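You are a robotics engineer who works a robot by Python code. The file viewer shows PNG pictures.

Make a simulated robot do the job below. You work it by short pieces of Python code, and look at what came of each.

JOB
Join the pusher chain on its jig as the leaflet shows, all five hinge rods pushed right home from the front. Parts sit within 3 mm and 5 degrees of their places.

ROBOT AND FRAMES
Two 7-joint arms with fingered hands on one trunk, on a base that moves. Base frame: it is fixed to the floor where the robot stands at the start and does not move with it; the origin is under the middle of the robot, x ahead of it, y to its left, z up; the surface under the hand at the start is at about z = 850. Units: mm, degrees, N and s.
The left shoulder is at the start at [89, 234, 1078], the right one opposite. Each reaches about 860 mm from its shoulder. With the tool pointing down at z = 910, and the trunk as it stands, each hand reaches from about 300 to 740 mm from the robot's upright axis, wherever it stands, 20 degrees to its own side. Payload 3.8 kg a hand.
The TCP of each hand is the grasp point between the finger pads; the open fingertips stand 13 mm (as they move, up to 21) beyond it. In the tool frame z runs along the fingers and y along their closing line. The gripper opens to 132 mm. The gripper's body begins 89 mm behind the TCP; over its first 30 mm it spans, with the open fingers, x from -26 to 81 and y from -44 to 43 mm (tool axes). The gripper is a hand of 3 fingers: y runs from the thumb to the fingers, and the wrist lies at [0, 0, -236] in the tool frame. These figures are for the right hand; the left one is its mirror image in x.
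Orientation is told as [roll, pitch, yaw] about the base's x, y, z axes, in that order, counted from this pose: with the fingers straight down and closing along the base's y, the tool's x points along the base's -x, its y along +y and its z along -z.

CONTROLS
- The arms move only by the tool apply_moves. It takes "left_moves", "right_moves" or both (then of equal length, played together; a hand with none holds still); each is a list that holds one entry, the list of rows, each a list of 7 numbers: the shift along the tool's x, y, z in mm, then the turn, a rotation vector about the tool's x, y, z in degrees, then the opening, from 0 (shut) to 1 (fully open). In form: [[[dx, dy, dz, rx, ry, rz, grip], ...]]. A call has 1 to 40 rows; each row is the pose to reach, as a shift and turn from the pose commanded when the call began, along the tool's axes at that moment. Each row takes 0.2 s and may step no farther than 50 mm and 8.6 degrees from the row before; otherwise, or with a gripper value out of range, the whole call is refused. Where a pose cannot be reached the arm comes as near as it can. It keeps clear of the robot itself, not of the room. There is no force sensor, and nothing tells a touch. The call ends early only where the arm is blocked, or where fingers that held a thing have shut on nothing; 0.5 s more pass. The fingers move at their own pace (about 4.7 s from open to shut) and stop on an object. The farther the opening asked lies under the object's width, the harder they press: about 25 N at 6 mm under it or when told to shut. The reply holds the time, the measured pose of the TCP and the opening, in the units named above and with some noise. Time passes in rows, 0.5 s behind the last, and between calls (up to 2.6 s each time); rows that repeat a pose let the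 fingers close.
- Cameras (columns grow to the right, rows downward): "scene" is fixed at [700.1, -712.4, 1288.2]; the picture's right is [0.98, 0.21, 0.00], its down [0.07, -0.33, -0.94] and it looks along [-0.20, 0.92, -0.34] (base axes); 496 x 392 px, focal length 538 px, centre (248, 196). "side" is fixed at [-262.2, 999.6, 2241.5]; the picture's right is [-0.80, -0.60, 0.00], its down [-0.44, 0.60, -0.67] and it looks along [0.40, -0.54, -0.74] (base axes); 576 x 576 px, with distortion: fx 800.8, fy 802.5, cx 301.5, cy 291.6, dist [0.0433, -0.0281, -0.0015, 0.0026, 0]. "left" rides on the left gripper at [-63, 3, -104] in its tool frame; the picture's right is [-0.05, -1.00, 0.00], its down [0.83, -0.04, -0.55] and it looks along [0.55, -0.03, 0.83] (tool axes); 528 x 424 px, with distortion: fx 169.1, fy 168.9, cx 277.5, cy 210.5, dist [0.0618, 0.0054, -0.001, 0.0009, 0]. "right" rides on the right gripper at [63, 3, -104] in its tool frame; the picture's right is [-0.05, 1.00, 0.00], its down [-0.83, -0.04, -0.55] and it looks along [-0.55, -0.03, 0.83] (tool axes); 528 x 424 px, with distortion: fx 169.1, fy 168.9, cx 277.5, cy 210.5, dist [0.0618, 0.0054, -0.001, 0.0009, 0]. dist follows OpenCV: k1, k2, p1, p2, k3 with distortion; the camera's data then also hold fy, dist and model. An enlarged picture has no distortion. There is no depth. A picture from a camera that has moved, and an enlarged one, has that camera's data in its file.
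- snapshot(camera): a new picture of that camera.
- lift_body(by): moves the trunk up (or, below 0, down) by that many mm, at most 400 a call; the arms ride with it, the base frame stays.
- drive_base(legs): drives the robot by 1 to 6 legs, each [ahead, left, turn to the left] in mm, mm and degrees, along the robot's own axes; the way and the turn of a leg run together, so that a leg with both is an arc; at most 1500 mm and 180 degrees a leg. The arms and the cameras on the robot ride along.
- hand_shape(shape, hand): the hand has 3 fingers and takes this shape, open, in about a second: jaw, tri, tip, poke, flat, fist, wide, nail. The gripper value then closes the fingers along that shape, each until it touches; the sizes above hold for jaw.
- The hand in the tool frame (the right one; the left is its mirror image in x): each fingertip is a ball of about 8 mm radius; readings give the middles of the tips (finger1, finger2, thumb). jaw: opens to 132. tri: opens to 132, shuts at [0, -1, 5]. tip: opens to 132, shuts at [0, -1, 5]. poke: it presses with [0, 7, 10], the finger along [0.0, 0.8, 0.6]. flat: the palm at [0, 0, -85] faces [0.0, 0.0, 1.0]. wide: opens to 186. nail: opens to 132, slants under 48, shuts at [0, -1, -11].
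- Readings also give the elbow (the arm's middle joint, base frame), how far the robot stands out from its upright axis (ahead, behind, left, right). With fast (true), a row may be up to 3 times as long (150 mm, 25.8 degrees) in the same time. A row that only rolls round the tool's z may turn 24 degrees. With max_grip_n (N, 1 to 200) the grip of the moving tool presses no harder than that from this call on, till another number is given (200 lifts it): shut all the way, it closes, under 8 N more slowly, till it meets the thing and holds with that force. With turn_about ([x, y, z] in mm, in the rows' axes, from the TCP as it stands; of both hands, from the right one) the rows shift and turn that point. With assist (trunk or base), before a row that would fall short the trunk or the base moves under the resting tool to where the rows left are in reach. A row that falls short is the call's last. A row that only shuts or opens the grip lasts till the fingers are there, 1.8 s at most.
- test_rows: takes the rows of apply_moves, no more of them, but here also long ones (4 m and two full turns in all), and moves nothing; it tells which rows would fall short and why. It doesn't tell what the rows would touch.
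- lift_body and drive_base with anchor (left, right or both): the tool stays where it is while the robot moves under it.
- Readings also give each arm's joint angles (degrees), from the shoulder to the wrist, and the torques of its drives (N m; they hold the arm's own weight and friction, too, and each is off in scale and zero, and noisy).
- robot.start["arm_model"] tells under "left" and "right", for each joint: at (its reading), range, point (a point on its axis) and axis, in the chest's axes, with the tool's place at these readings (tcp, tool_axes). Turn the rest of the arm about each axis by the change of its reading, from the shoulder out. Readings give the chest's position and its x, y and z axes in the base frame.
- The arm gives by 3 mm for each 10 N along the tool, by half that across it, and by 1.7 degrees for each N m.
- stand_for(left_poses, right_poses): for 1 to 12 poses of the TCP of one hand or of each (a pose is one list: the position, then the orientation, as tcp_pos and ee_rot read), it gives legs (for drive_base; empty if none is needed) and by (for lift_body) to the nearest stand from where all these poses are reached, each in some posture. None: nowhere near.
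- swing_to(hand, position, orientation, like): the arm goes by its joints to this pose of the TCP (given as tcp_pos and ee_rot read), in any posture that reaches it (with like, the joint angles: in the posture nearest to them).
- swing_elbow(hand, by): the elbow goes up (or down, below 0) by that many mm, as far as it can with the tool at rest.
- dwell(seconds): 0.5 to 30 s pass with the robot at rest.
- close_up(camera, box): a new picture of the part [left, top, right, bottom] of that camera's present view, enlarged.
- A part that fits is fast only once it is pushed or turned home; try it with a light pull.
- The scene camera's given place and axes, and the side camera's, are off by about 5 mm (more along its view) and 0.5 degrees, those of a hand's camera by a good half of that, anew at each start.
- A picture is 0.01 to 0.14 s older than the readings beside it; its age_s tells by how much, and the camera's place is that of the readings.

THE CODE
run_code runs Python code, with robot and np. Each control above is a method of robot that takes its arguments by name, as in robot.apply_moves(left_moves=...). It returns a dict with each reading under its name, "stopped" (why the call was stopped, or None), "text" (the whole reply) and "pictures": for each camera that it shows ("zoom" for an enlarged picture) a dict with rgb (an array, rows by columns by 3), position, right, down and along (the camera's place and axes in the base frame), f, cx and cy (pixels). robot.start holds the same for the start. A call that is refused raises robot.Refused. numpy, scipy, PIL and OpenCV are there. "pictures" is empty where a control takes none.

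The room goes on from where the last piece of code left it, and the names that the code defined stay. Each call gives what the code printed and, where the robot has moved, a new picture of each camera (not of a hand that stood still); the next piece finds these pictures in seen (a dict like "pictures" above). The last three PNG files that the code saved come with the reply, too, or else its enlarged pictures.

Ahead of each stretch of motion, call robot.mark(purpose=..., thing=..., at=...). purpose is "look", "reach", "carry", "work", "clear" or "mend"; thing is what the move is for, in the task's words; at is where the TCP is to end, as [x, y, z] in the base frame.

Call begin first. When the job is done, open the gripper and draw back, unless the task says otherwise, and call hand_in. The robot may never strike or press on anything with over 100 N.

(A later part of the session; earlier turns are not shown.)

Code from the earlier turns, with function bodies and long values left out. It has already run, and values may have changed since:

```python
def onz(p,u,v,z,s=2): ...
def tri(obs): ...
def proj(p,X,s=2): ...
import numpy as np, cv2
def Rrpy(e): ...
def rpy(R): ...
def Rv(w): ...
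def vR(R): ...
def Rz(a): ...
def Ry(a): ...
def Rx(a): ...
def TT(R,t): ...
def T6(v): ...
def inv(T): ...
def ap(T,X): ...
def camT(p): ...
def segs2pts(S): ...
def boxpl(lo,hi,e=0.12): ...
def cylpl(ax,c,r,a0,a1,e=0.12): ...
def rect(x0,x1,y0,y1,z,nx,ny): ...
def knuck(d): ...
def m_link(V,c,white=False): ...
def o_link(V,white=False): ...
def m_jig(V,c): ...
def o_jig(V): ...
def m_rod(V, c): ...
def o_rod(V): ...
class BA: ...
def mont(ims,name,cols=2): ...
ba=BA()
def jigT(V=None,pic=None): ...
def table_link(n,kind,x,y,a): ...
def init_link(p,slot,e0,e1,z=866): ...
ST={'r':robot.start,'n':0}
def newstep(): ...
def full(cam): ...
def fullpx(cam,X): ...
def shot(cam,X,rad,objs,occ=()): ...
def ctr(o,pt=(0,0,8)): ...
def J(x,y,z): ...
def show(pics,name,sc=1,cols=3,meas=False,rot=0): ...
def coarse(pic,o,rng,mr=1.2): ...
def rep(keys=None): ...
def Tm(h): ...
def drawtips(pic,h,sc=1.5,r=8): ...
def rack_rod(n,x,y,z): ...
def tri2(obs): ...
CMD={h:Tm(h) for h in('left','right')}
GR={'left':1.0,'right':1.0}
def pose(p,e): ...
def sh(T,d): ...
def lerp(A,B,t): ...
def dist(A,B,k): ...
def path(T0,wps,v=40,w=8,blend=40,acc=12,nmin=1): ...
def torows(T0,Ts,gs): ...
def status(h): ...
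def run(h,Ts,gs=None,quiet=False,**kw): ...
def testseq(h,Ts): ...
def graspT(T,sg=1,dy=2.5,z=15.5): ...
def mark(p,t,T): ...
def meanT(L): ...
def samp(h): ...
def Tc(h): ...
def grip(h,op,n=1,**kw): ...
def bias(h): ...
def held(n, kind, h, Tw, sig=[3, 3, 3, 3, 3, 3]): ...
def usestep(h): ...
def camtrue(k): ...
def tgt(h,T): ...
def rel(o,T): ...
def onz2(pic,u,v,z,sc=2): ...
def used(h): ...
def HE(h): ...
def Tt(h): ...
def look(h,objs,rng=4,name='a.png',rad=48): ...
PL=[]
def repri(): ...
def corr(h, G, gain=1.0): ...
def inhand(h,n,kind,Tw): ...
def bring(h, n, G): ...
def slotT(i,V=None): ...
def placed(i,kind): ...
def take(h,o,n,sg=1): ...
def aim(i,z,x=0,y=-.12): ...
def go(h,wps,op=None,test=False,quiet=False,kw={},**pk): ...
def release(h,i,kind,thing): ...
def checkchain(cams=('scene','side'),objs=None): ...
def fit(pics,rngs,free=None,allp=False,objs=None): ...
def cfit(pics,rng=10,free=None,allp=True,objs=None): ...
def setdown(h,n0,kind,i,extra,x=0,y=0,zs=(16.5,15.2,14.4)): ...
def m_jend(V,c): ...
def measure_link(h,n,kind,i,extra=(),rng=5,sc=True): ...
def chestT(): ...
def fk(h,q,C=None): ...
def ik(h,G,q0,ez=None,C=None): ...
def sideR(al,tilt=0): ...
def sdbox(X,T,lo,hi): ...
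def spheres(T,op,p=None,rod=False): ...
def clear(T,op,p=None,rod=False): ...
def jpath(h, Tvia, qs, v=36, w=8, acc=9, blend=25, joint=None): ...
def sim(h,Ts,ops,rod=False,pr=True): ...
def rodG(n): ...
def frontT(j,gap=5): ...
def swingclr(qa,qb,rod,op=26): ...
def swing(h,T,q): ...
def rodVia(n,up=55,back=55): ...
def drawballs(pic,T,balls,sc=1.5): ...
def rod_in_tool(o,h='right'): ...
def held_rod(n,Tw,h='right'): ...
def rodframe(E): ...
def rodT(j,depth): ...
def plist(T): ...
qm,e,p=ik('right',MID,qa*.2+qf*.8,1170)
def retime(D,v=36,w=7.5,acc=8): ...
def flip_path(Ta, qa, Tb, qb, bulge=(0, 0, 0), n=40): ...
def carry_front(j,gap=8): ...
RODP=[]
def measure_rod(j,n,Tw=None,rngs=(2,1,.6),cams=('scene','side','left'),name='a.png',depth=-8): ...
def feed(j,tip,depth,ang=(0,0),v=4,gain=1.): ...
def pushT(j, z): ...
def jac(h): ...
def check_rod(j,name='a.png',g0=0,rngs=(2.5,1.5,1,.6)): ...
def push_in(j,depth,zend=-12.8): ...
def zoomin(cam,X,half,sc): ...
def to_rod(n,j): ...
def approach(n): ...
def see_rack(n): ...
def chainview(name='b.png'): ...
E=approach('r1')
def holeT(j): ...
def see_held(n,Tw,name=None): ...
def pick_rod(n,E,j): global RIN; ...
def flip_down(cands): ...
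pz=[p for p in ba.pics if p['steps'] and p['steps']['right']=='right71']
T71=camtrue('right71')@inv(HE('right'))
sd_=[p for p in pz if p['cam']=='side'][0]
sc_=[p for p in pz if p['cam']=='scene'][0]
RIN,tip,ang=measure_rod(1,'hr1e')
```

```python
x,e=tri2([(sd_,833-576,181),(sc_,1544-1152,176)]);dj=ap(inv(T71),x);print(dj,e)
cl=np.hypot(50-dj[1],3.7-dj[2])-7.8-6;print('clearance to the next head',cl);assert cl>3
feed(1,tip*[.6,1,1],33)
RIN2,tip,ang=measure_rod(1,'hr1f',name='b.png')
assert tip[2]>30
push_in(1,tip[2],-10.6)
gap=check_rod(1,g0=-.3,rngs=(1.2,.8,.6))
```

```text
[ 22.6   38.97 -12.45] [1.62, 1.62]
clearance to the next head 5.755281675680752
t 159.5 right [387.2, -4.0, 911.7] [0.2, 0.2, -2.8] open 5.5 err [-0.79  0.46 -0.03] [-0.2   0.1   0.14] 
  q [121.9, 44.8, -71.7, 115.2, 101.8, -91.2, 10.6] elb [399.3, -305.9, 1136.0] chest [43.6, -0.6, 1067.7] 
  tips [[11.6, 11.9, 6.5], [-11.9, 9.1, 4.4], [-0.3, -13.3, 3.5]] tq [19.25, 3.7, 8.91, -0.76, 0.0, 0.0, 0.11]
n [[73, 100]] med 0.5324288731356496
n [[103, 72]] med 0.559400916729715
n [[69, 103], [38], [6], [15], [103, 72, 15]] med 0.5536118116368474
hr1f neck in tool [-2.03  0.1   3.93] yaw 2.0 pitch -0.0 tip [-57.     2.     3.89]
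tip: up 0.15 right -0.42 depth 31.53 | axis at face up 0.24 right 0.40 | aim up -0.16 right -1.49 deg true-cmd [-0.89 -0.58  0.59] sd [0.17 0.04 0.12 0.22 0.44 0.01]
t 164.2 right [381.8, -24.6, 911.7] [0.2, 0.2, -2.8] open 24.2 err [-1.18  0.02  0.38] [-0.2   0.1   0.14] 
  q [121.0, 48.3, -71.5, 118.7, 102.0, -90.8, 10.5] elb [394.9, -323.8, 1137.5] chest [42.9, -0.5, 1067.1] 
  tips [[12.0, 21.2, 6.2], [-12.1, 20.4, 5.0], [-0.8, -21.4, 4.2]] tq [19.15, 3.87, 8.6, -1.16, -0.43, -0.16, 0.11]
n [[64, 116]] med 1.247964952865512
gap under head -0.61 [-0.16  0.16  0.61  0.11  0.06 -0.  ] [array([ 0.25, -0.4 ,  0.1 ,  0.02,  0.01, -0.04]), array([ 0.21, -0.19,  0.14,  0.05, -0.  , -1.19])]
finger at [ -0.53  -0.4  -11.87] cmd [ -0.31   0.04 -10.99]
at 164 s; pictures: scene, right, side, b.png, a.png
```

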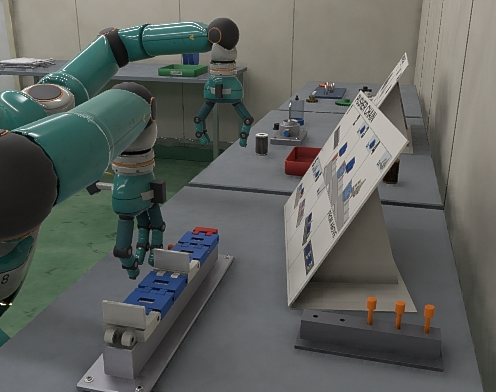

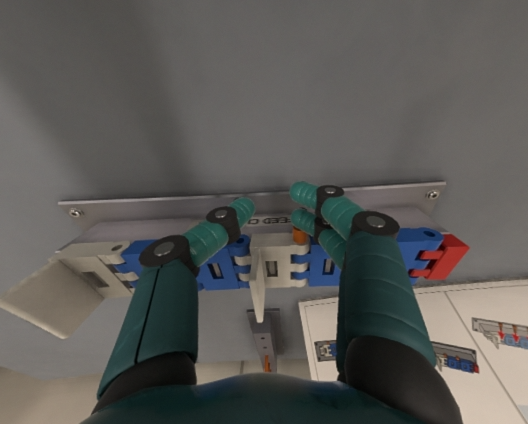

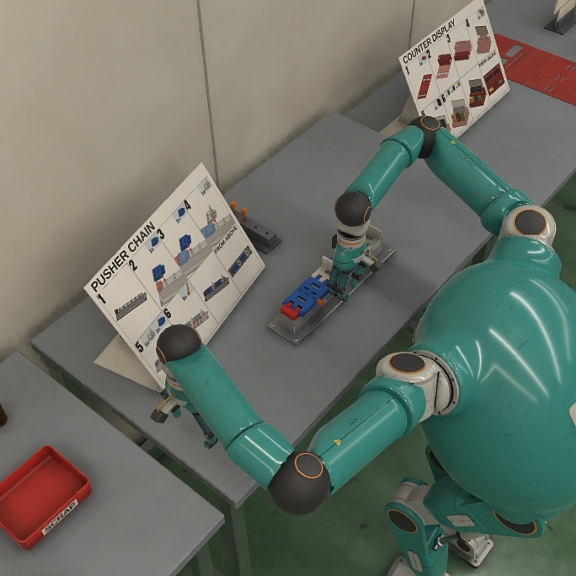

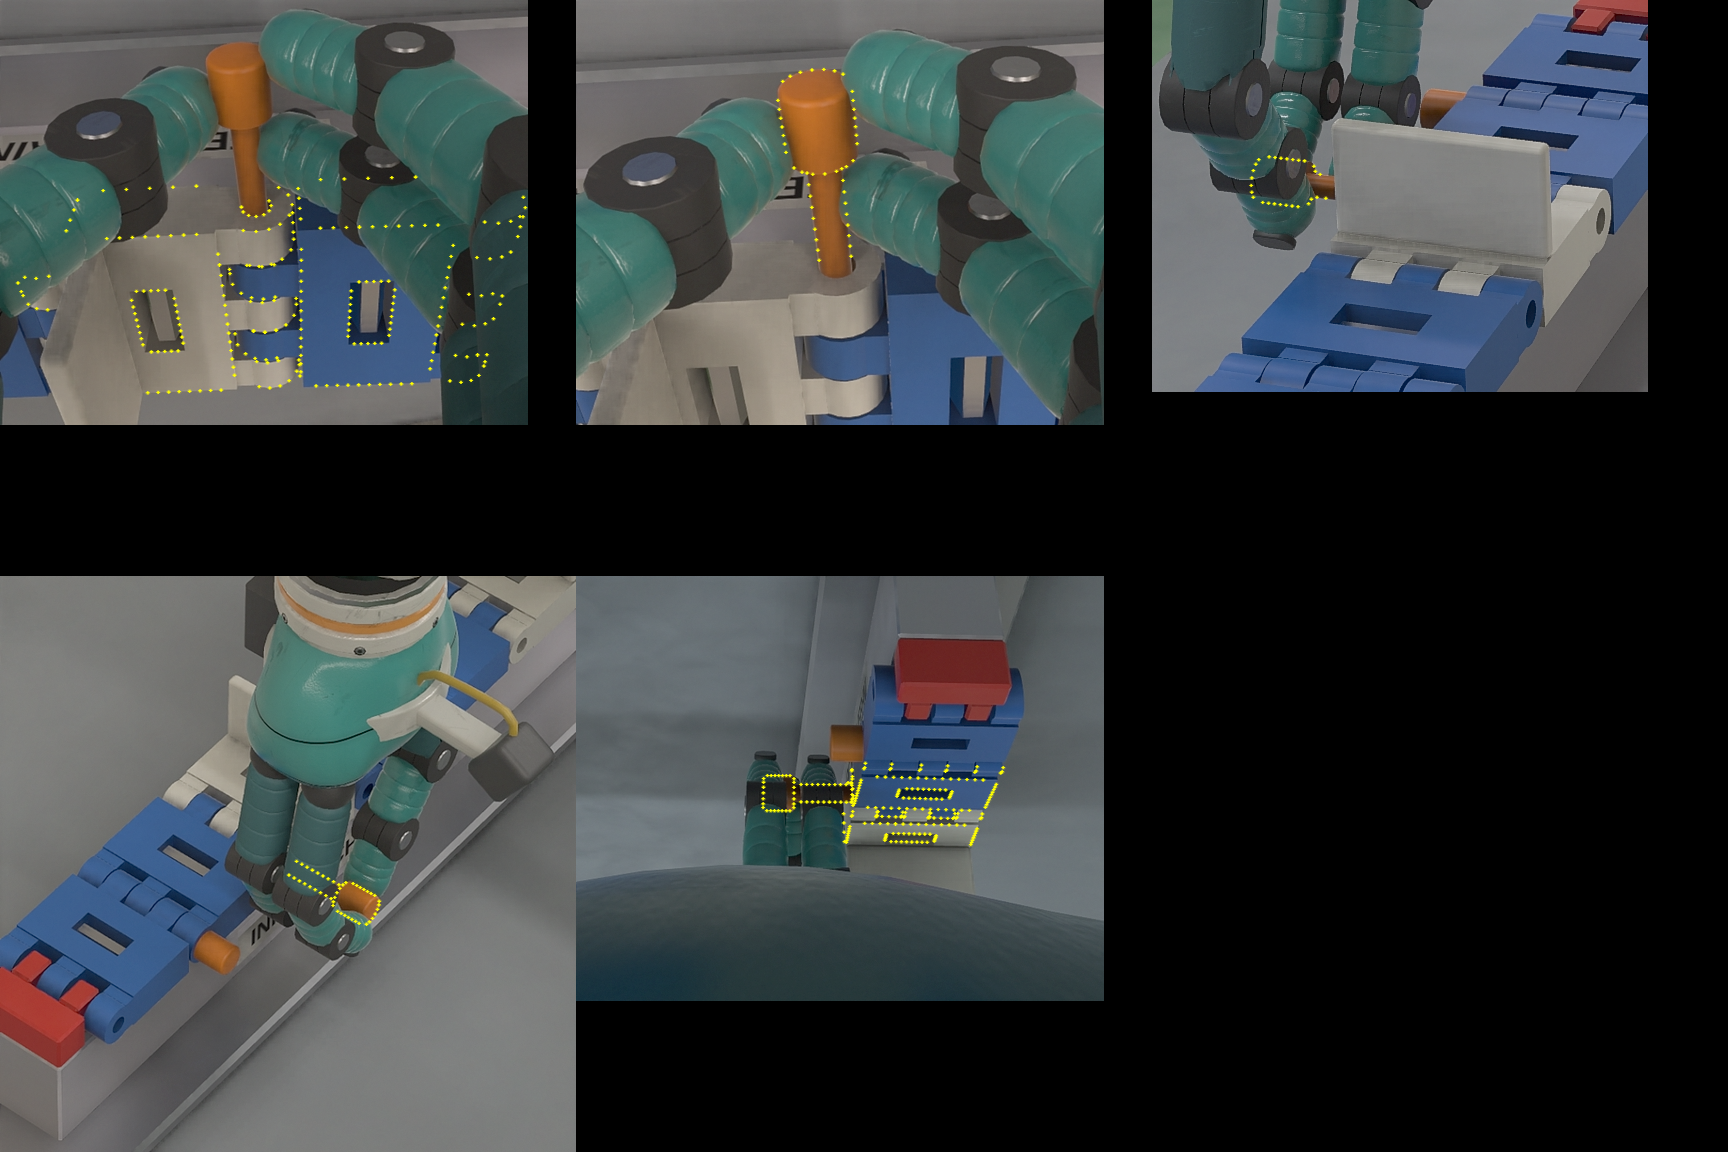

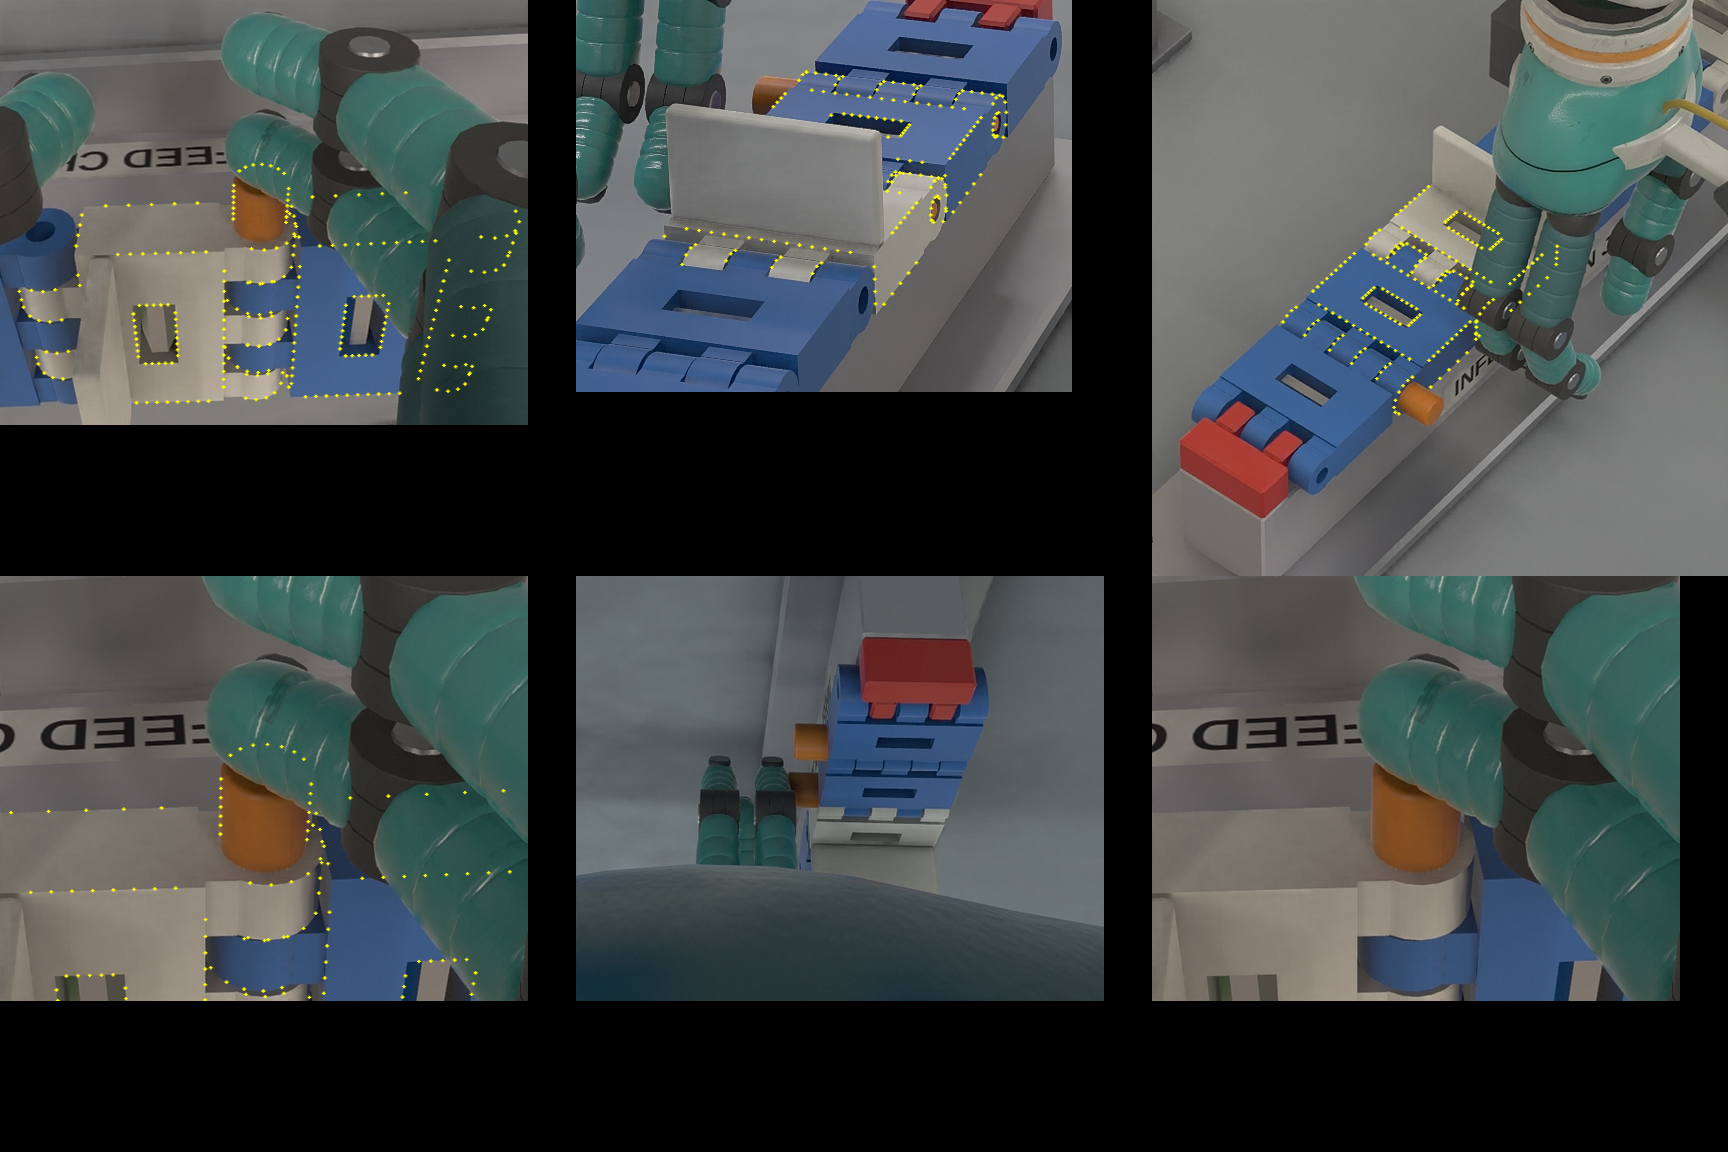

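```python
RODP.append('R1')
def refit_chain(name='b.png',cams=('side',)):
    for key in [key for key in ba.blocks if key[1] in PL+RODP]: ba.blocks.pop(key)
    ps=[shot(c,J(-5,y,8),60,PL+RODP,['jig']) for c in cams for y in(70,-70)]
    fit(ps,[1.2,.8,.6],PL+RODP)
    for o in PL+RODP: print(o,ba.V[o])
    mont([(255*(p['rgb']/255.)**.75).astype('uint8') for p in ps],name,2)
to_rod('r2',1)
E=approach('r2')
refit_chain()
```

```text
14 [ 95.23  31.64 150.43 105.9 ]
t 167.4 right [544.1, -120.0, 1011.7] [24.6, 8.1, -47.9] open 24.2 err [-1.11  0.   -0.3 ] [ 0.41  0.13 -0.05] 
  q [116.1, 72.8, -62.0, 103.7, 104.8, -77.9, 20.1] elb [328.9, -445.2, 1144.4] chest [43.2, 0.1, 1068.2] 
  tips [[12.0, 21.2, 6.2], [-12.1, 20.4, 5.0], [-0.8, -21.4, 4.2]] tq [18.03, 4.04, 9.66, -0.91, 0.23, 0.4, 0.1]
[ 114.68   73.58 -107.35   92.84   73.96   28.53  113.04] 0.00015737541015443108 [ 67.  83.  82.  29. 968.]
t 170.4 right [690.4, -122.0, 968.5] [-0.1, 87.2, -128.2] open 24.2 err [-0.06 -0.06  0.51] [-0.1   0.2   0.01] 
  q [115.9, 73.3, -109.1, 92.8, 75.3, 29.4, 112.4] elb [322.8, -451.4, 1122.2] chest [43.2, -0.0, 1068.0] 
  tips [[12.0, 21.2, 6.2], [-12.1, 20.4, 5.0], [-0.8, -21.4, 4.2]] tq [19.41, 3.94, 10.06, -0.9, 0.4, 0.98, 0.06]
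t 172.3 right [723.5, -80.5, 912.5] [-7.7, 89.7, -135.7] open 24.2 err [ 0.15 -1.14 -0.49] [ 0.   -0.3   0.04] 
  q [108.5, 60.2, -106.9, 79.5, 78.7, 35.1, 108.4] elb [367.3, -400.7, 1073.4] chest [42.4, 0.2, 1066.9] 
  tips [[12.0, 21.2, 6.2], [-12.1, 20.4, 5.0], [-0.8, -21.4, 4.2]] tq [22.77, 6.14, 9.01, -1.11, 0.45, 0.88, 0.03]
n [[44]] med 0.46819654827660095
right82 [-0.06 -1.03 -0.82 -0.01 -0.02  0.02] +- [0.19 0.04 0.32 0.08 0.08 0.07]
true-cmd [ 0.04 -0.22 -0.33]
r2 neck in tool [-2.15  0.13  5.76] yaw -0.2 pitch 0.2 tip [-57.15  -0.08   5.98]
P0 [ 0.36 -0.23  0.16 -0.08  0.02 -0.01]
P1 [ 0.34 -0.43  0.16 -0.05 -0.03 -0.11]
P2 [ 0.28 -0.21  0.16  0.04 -0.03 -1.12]
P3 [-0.11  0.12  0.15 -0.07  0.02  0.02]
P4 [ 0.34 -0.45  0.16 -0.04 -0.03  0.16]
P5 [-0.03  0.18  0.15  0.01 -0.01 -0.13]
R0 [-0.12 -0.17  0.43 -0.05  0.2   0.  ]
R1 [-0.01 -0.01  0.54  0.07 -0.09 -0.  ]
at 172 s; pictures: scene, right, side, a.png, b.png
```

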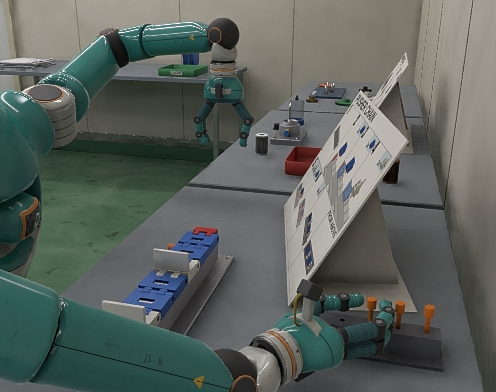

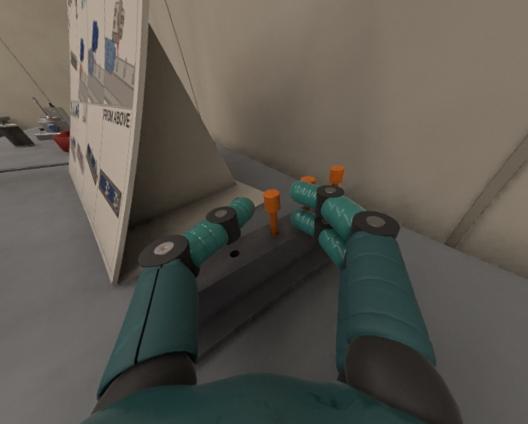

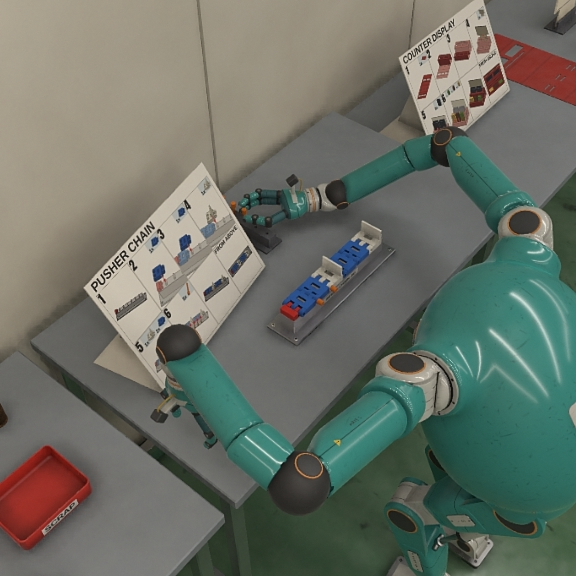

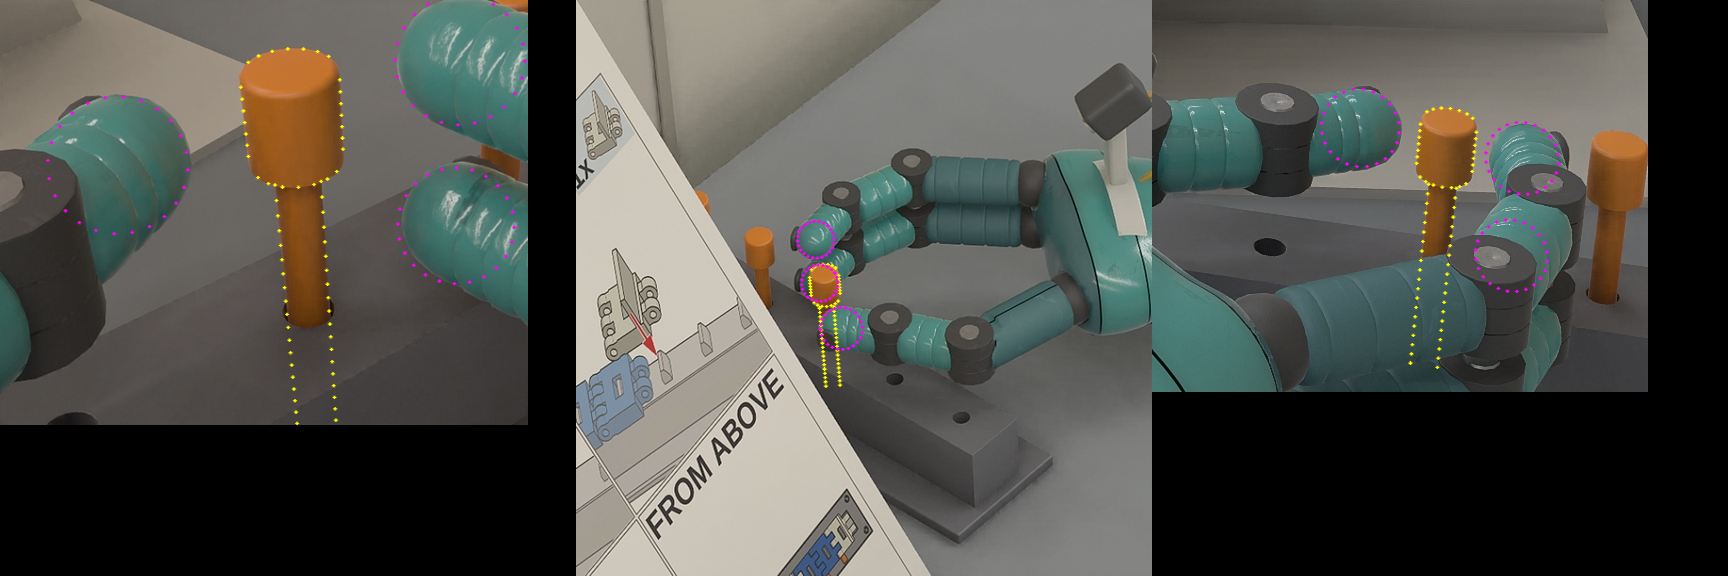

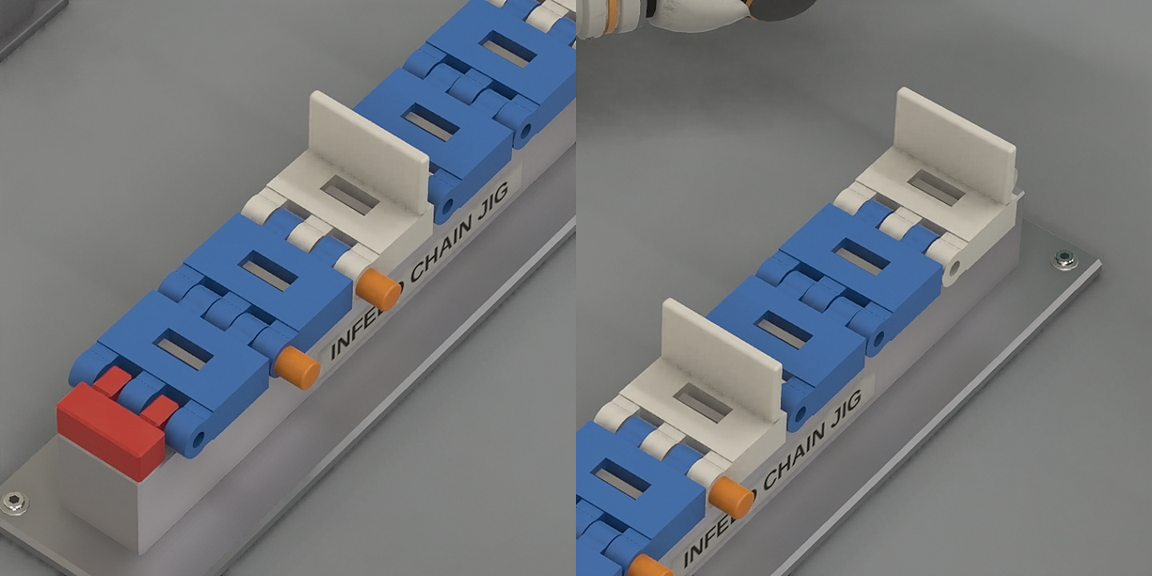

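```python
def pick_rod(n,E,j):
    global RIN
    d=E[:3,3]-[-2.6,0.1,5.1]
    if np.linalg.norm(d)>1.0:
        T=CMD['right']@TT(np.eye(3),d*.6);run('right',[T,T],[GR['right'],0],max_grip_n=6)
    else: run('right',[CMD['right']],[0],max_grip_n=6)
    assert 4<ST['r']['right_opening']<9
    mark('carry','hinge rod',rodT(j,-8))
    T0=CMD['right'].copy();Ts=[sh(T0,[0,0,z]) for z in(3,9,16,24,32)]
    Ts+=path(Ts[-1],[sh(T0,[0,0,62]),rodVia(n,100,80)],v=26,acc=10,blend=18)
    run('right',Ts);assert 4<ST['r']['right_opening']<9
    RIN=see_held('h%sb'%n,RIN,'b.png')
    assert abs(RIN[2,3]-5)<2.2 and abs(RIN[2,2])<.1
def flip_down():
    qa=np.array(ST['r']['right_joint angles']);Ta=fk('right',qa)[0]
    for q6 in np.arange(-20,10,1.):
        qq=qa.copy();qq[5]=q6;f=min(1,(qa[5]-q6)/110)
        qq[4]=qa[4]+(109-qa[4])*f;qq[6]=qa[6]+(16-qa[6])*f
        T=fk('right',qq)[0];T[:3,3]=[min(T[0,3],690),-150,1012]
        tilt=np.degrees(np.arccos((T[:3,:3]@Ta[:3,:3].T)[2,2]))
        if tilt>38.5: continue
        qq[5]=-35;qq,e,p=ik('right',T,qq,1120);c=swingclr(qa,qq,True,8);print(qq,T[:3,3],'tilt',round(tilt,1),c)
        assert qq[5]<-12 and c[:4].min()>15 and e<1
        try: swing('right',T,qq);return
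        except robot.Refused as ex: print('refused')
    raise RuntimeError('no swing')
pick_rod('r2',E,2)
flip_down()
carry_front(2)
RIN,tip,ang=measure_rod(2,'hr2d')
```

```text
t 173.8 right [723.2, -80.6, 912.6] [-5.1, 89.6, -133.0] open 4.2 err [-0.15 -1.24 -0.39] [ 0.1  -0.4   0.04] 
  q [108.5, 60.3, -106.9, 79.7, 78.8, 35.0, 108.3] elb [367.3, -400.7, 1073.4] chest [42.3, 0.2, 1066.9] 
  tips [[12.1, 11.9, 6.3], [-11.1, 9.5, 5.0], [-0.7, -11.5, 5.5]] tq [22.43, 6.08, 8.87, -0.9, 0.42, 1.0, 0.01]
t 176.6 right [673.7, -141.5, 1012.8] [-1.2, 87.0, -129.1] open 3.0 err [-1.37  0.14 -0.19] [0.1  0.   0.06] 
  q [122.9, 80.0, -111.6, 98.0, 70.3, 26.7, 119.5] elb [297.1, -468.2, 1149.5] chest [42.5, 0.2, 1066.4] 
  tips [[12.1, 11.9, 6.3], [-11.1, 9.5, 5.0], [-0.7, -11.5, 5.5]] tq [18.63, 3.11, 9.91, -1.06, 0.4, 1.02, 0.03]
Traceback (most recent call last):
  File "code73", line 28, in <module>
    pick_rod('r2',E,2)
    ~~~~~~~~^^^^^^^^^^
  File "code73", line 12, in pick_rod
    run('right',Ts);assert 4<ST['r']['right_opening']<9
                           ^^^^^^^^^^^^^^^^^^^^^^^^^^^^
AssertionError
at 177 s; pictures: scene, right, side
```

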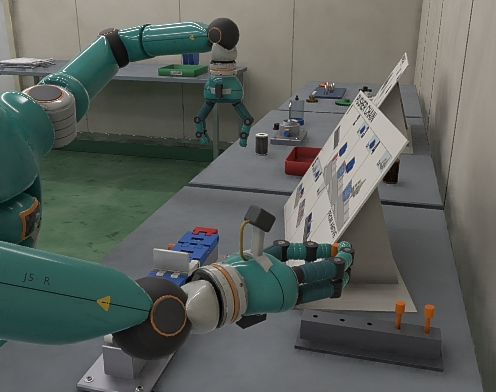

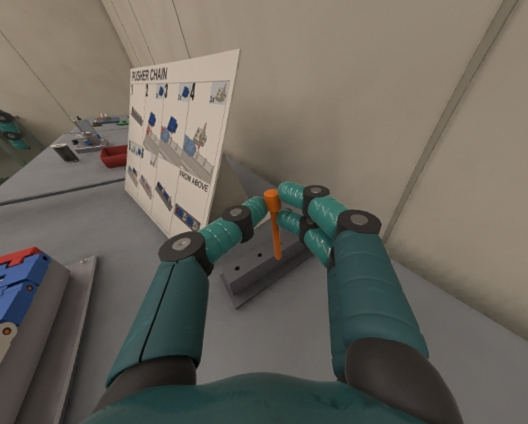

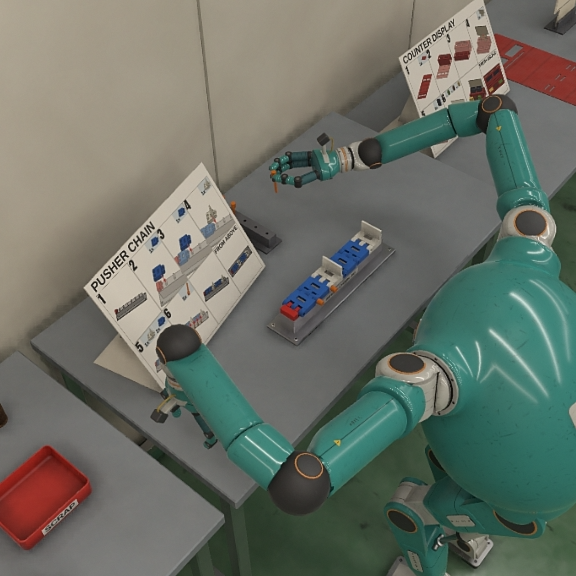

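```python
def see_held(n,Tw,name=None):
    k=usestep('right');repri();ba.V[k]=ba.pri[k][0].copy()
    held_rod(n,Tt('right')@Tw)
    ps=[shot('right',ctr(n,(0,0,10)),52,[n]),shot('side',ctr(n,(0,0,15)),35,[n])]
    cfit(ps[:1],3,[n],allp=False);fit(ps[:1],[2.5,1.5],[n]);fit(ps,[2,1.5,1,.6],[k,n]);E=rod_in_tool(n)
    if name: show(ps,name,1.4)
    return rodframe(E)
RIN=see_held('hr2b',RIN,'b.png')
```

```text
n [[57]] med 0.42348575213468714
n [[57]] med 0.49299758556332085
n [[57], [36]] med 0.6165476474172001
hr2b neck in tool [-2.27  0.67  6.48] yaw 1.2 pitch -1.7 tip [-57.24   1.77   4.8 ]
at 177 s; pictures: b.png
```

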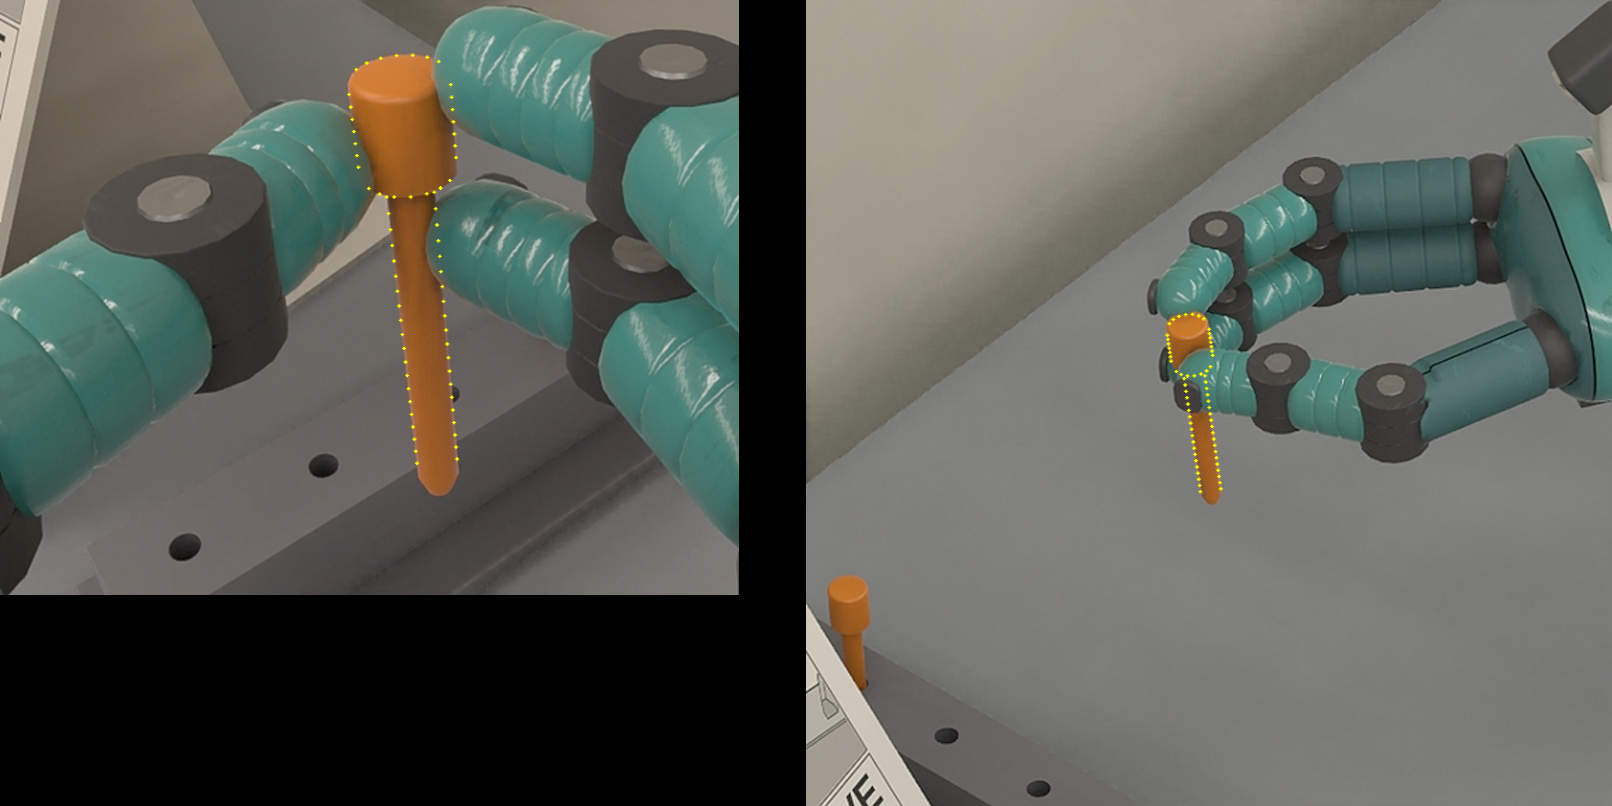

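```python
flip_down()
R2=see_held('hr2c',RIN)
carry_front(2)
RIN,tip,ang=measure_rod(2,'hr2d')
```

```text
[108.92  77.24 -69.83 100.24  79.63 -37.55  88.33] [ 690. -150. 1012.] tilt 37.6 [  95.  113.  120.   51. 1010.]
t 178.7 right [690.5, -149.7, 1011.7] [32.9, 49.8, -104.6] open 3.0 err [ 0.5  0.3 -0.3] [ 0.37 -0.17  0.03] 
  q [105.7, 76.4, -65.7, 100.0, 79.2, -39.4, 87.3] elb [311.6, -467.6, 1113.0] chest [40.9, -0.0, 1067.8] 
  tips [[12.1, 11.9, 6.3], [-11.1, 9.5, 5.0], [-0.7, -11.5, 5.5]] tq [19.71, 5.18, 10.6, -0.2, -0.15, 0.85, 0.18]
hr2c neck in tool [-2.34  0.63  6.98] yaw 0.9 pitch 1.8 tip [-57.31   1.5    8.74]
22 [107.31  27.71 132.65  75.03]
t 183.4 right [345.2, -52.9, 915.5] [0.0, 1.8, -3.6] open 3.0 err [-0.3  -0.24  0.9 ] [-0.04  0.06  0.13] 
  q [121.0, 53.5, -70.1, 127.6, 105.9, -90.0, 15.1] elb [383.9, -350.8, 1142.8] chest [41.0, -0.0, 1067.9] 
  tips [[12.1, 11.9, 6.3], [-11.1, 9.5, 5.0], [-0.7, -11.5, 5.5]] tq [17.22, 4.68, 8.65, -0.88, 0.13, 0.11, 0.08]
hr2d neck in tool [-2.26  0.76  6.47] yaw 1.4 pitch -1.6 tip [-57.22   2.09   4.98]
tip: up 1.59 right 0.57 depth -8.30 | axis at face up 1.55 right 0.55 | aim up -0.24 right -0.14 deg true-cmd [-0.31 -0.77  1.81] sd [0.14 0.05 0.1  0.09 0.13 0.01]
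at 183 s; pictures: scene, right, side, a.png
```

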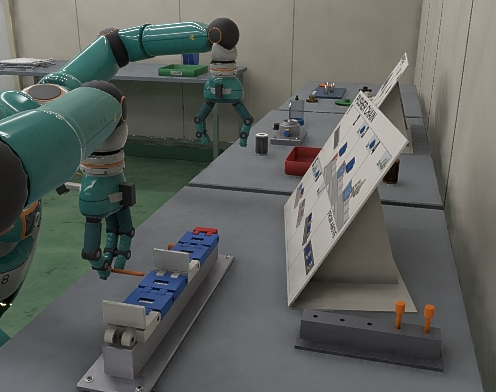

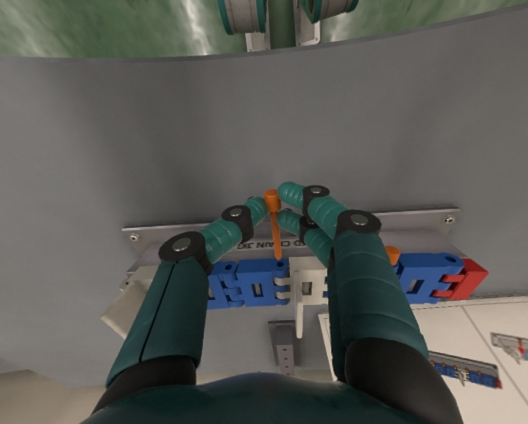

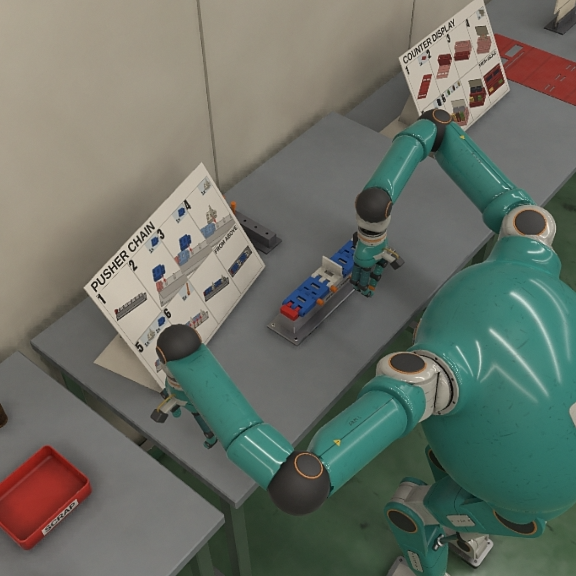

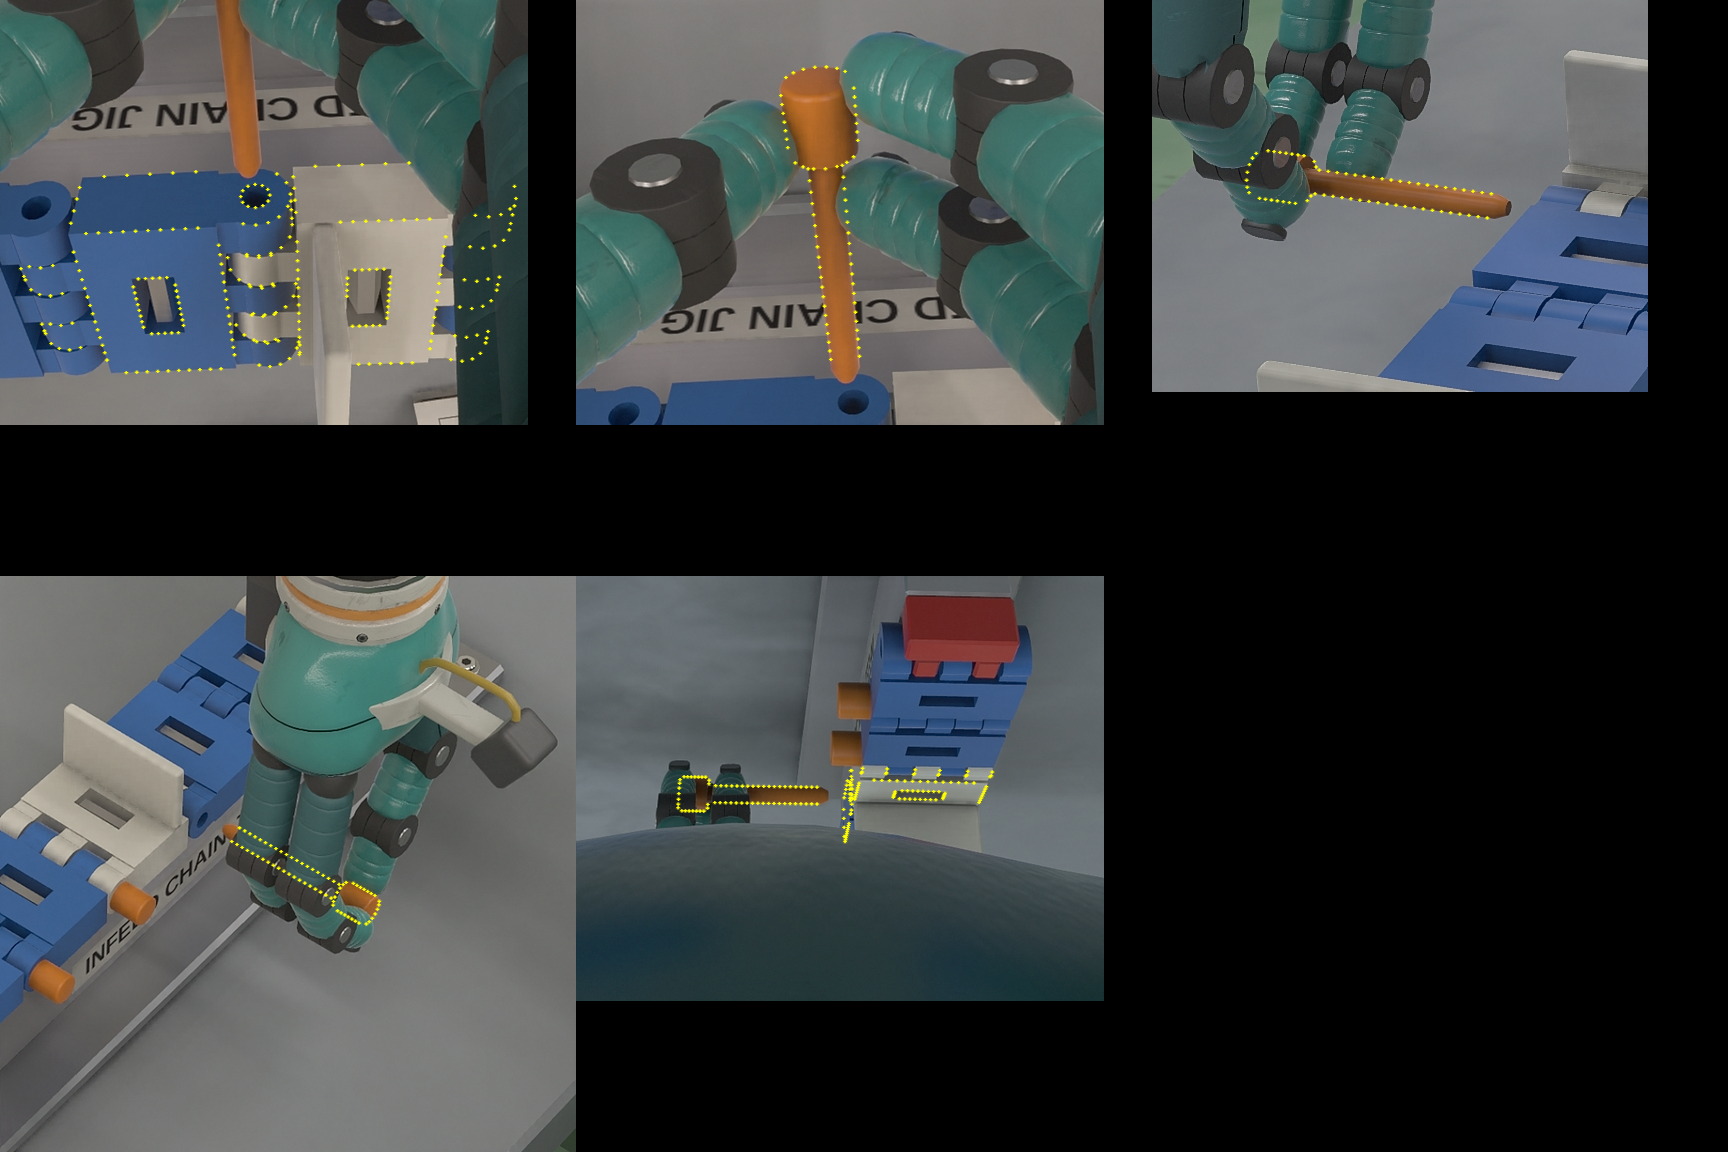

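```python
def insert(j,n,tip,depth=32,cams=('scene','side')):
    global RIN
    mark('work','hinge rod',rodT(j,depth))
    for it in range(2):
        if np.hypot(tip[0],tip[1])<.8: break
        feed(j,tip,-2.5+it,gain=.85)
        RIN,tip,ang=measure_rod(j,n+'e%d'%it,cams=cams)
    assert np.hypot(tip[0],tip[1])<1.0
    feed(j,tip,depth,gain=.8)
    R_,tip,ang=measure_rod(j,n+'f',cams=cams,name='b.png');return tip
tip=insert(2,'hr2',tip,31.5)
```

```text
t 184.2 right [352.2, -54.0, 913.5] [-0.1, 1.8, -3.6] open 3.0 err [ 0.89 -1.59  0.25] [0.06 0.06 0.13] 
  q [120.5, 53.6, -70.3, 126.6, 105.4, -90.1, 14.0] elb [382.7, -351.1, 1140.5] chest [41.0, -0.1, 1067.9] 
  tips [[12.1, 11.9, 6.3], [-11.1, 9.5, 5.0], [-0.7, -11.5, 5.5]] tq [17.41, 3.13, 7.87, -0.56, 0.18, 0.1, 0.11]
hr2e0 neck in tool [-2.1   0.79  6.25] yaw 1.3 pitch -1.7 tip [-57.06   2.05   4.63]
tip: up -1.04 right 0.28 depth -3.15 | axis at face up -1.04 right 0.27 | aim up -0.13 right -0.11 deg true-cmd [-0.82 -0.95  0.21] sd [0.15 0.04 0.1  0.09 0.17 0.01]
t 184.9 right [352.0, -52.2, 914.4] [-0.1, 1.7, -3.6] open 3.0 err [-0.97  0.04  0.27] [ 0.06 -0.04  0.13] 
  q [120.5, 53.5, -70.3, 126.2, 105.3, -90.2, 13.7] elb [386.1, -350.1, 1140.3] chest [40.9, -0.0, 1067.9] 
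  tips [[12.1, 11.9, 6.3], [-11.1, 9.5, 5.0], [-0.7, -11.5, 5.5]] tq [17.44, 3.17, 8.37, -0.96, 0.13, -0.04, 0.06]
hr2e1 neck in tool [-2.22  0.76  6.43] yaw 1.3 pitch -1.7 tip [-57.19   2.04   4.82]
tip: up -1.14 right -0.28 depth -0.84 | axis at face up -1.14 right -0.28 | aim up -0.15 right -0.09 deg true-cmd [-0.26 -0.59 -0.56] sd [0.15 0.04 0.1  0.09 0.17 0.01]
Traceback (most recent call last):
  File "code76", line 12, in <module>
    tip=insert(2,'hr2',tip,31.5)
  File "code76", line 9, in insert
    assert np.hypot(tip[0],tip[1])<1.0
           ^^^^^^^^^^^^^^^^^^^^^^^^^^^
AssertionError
at 185 s; pictures: scene, right, side, a.png
```

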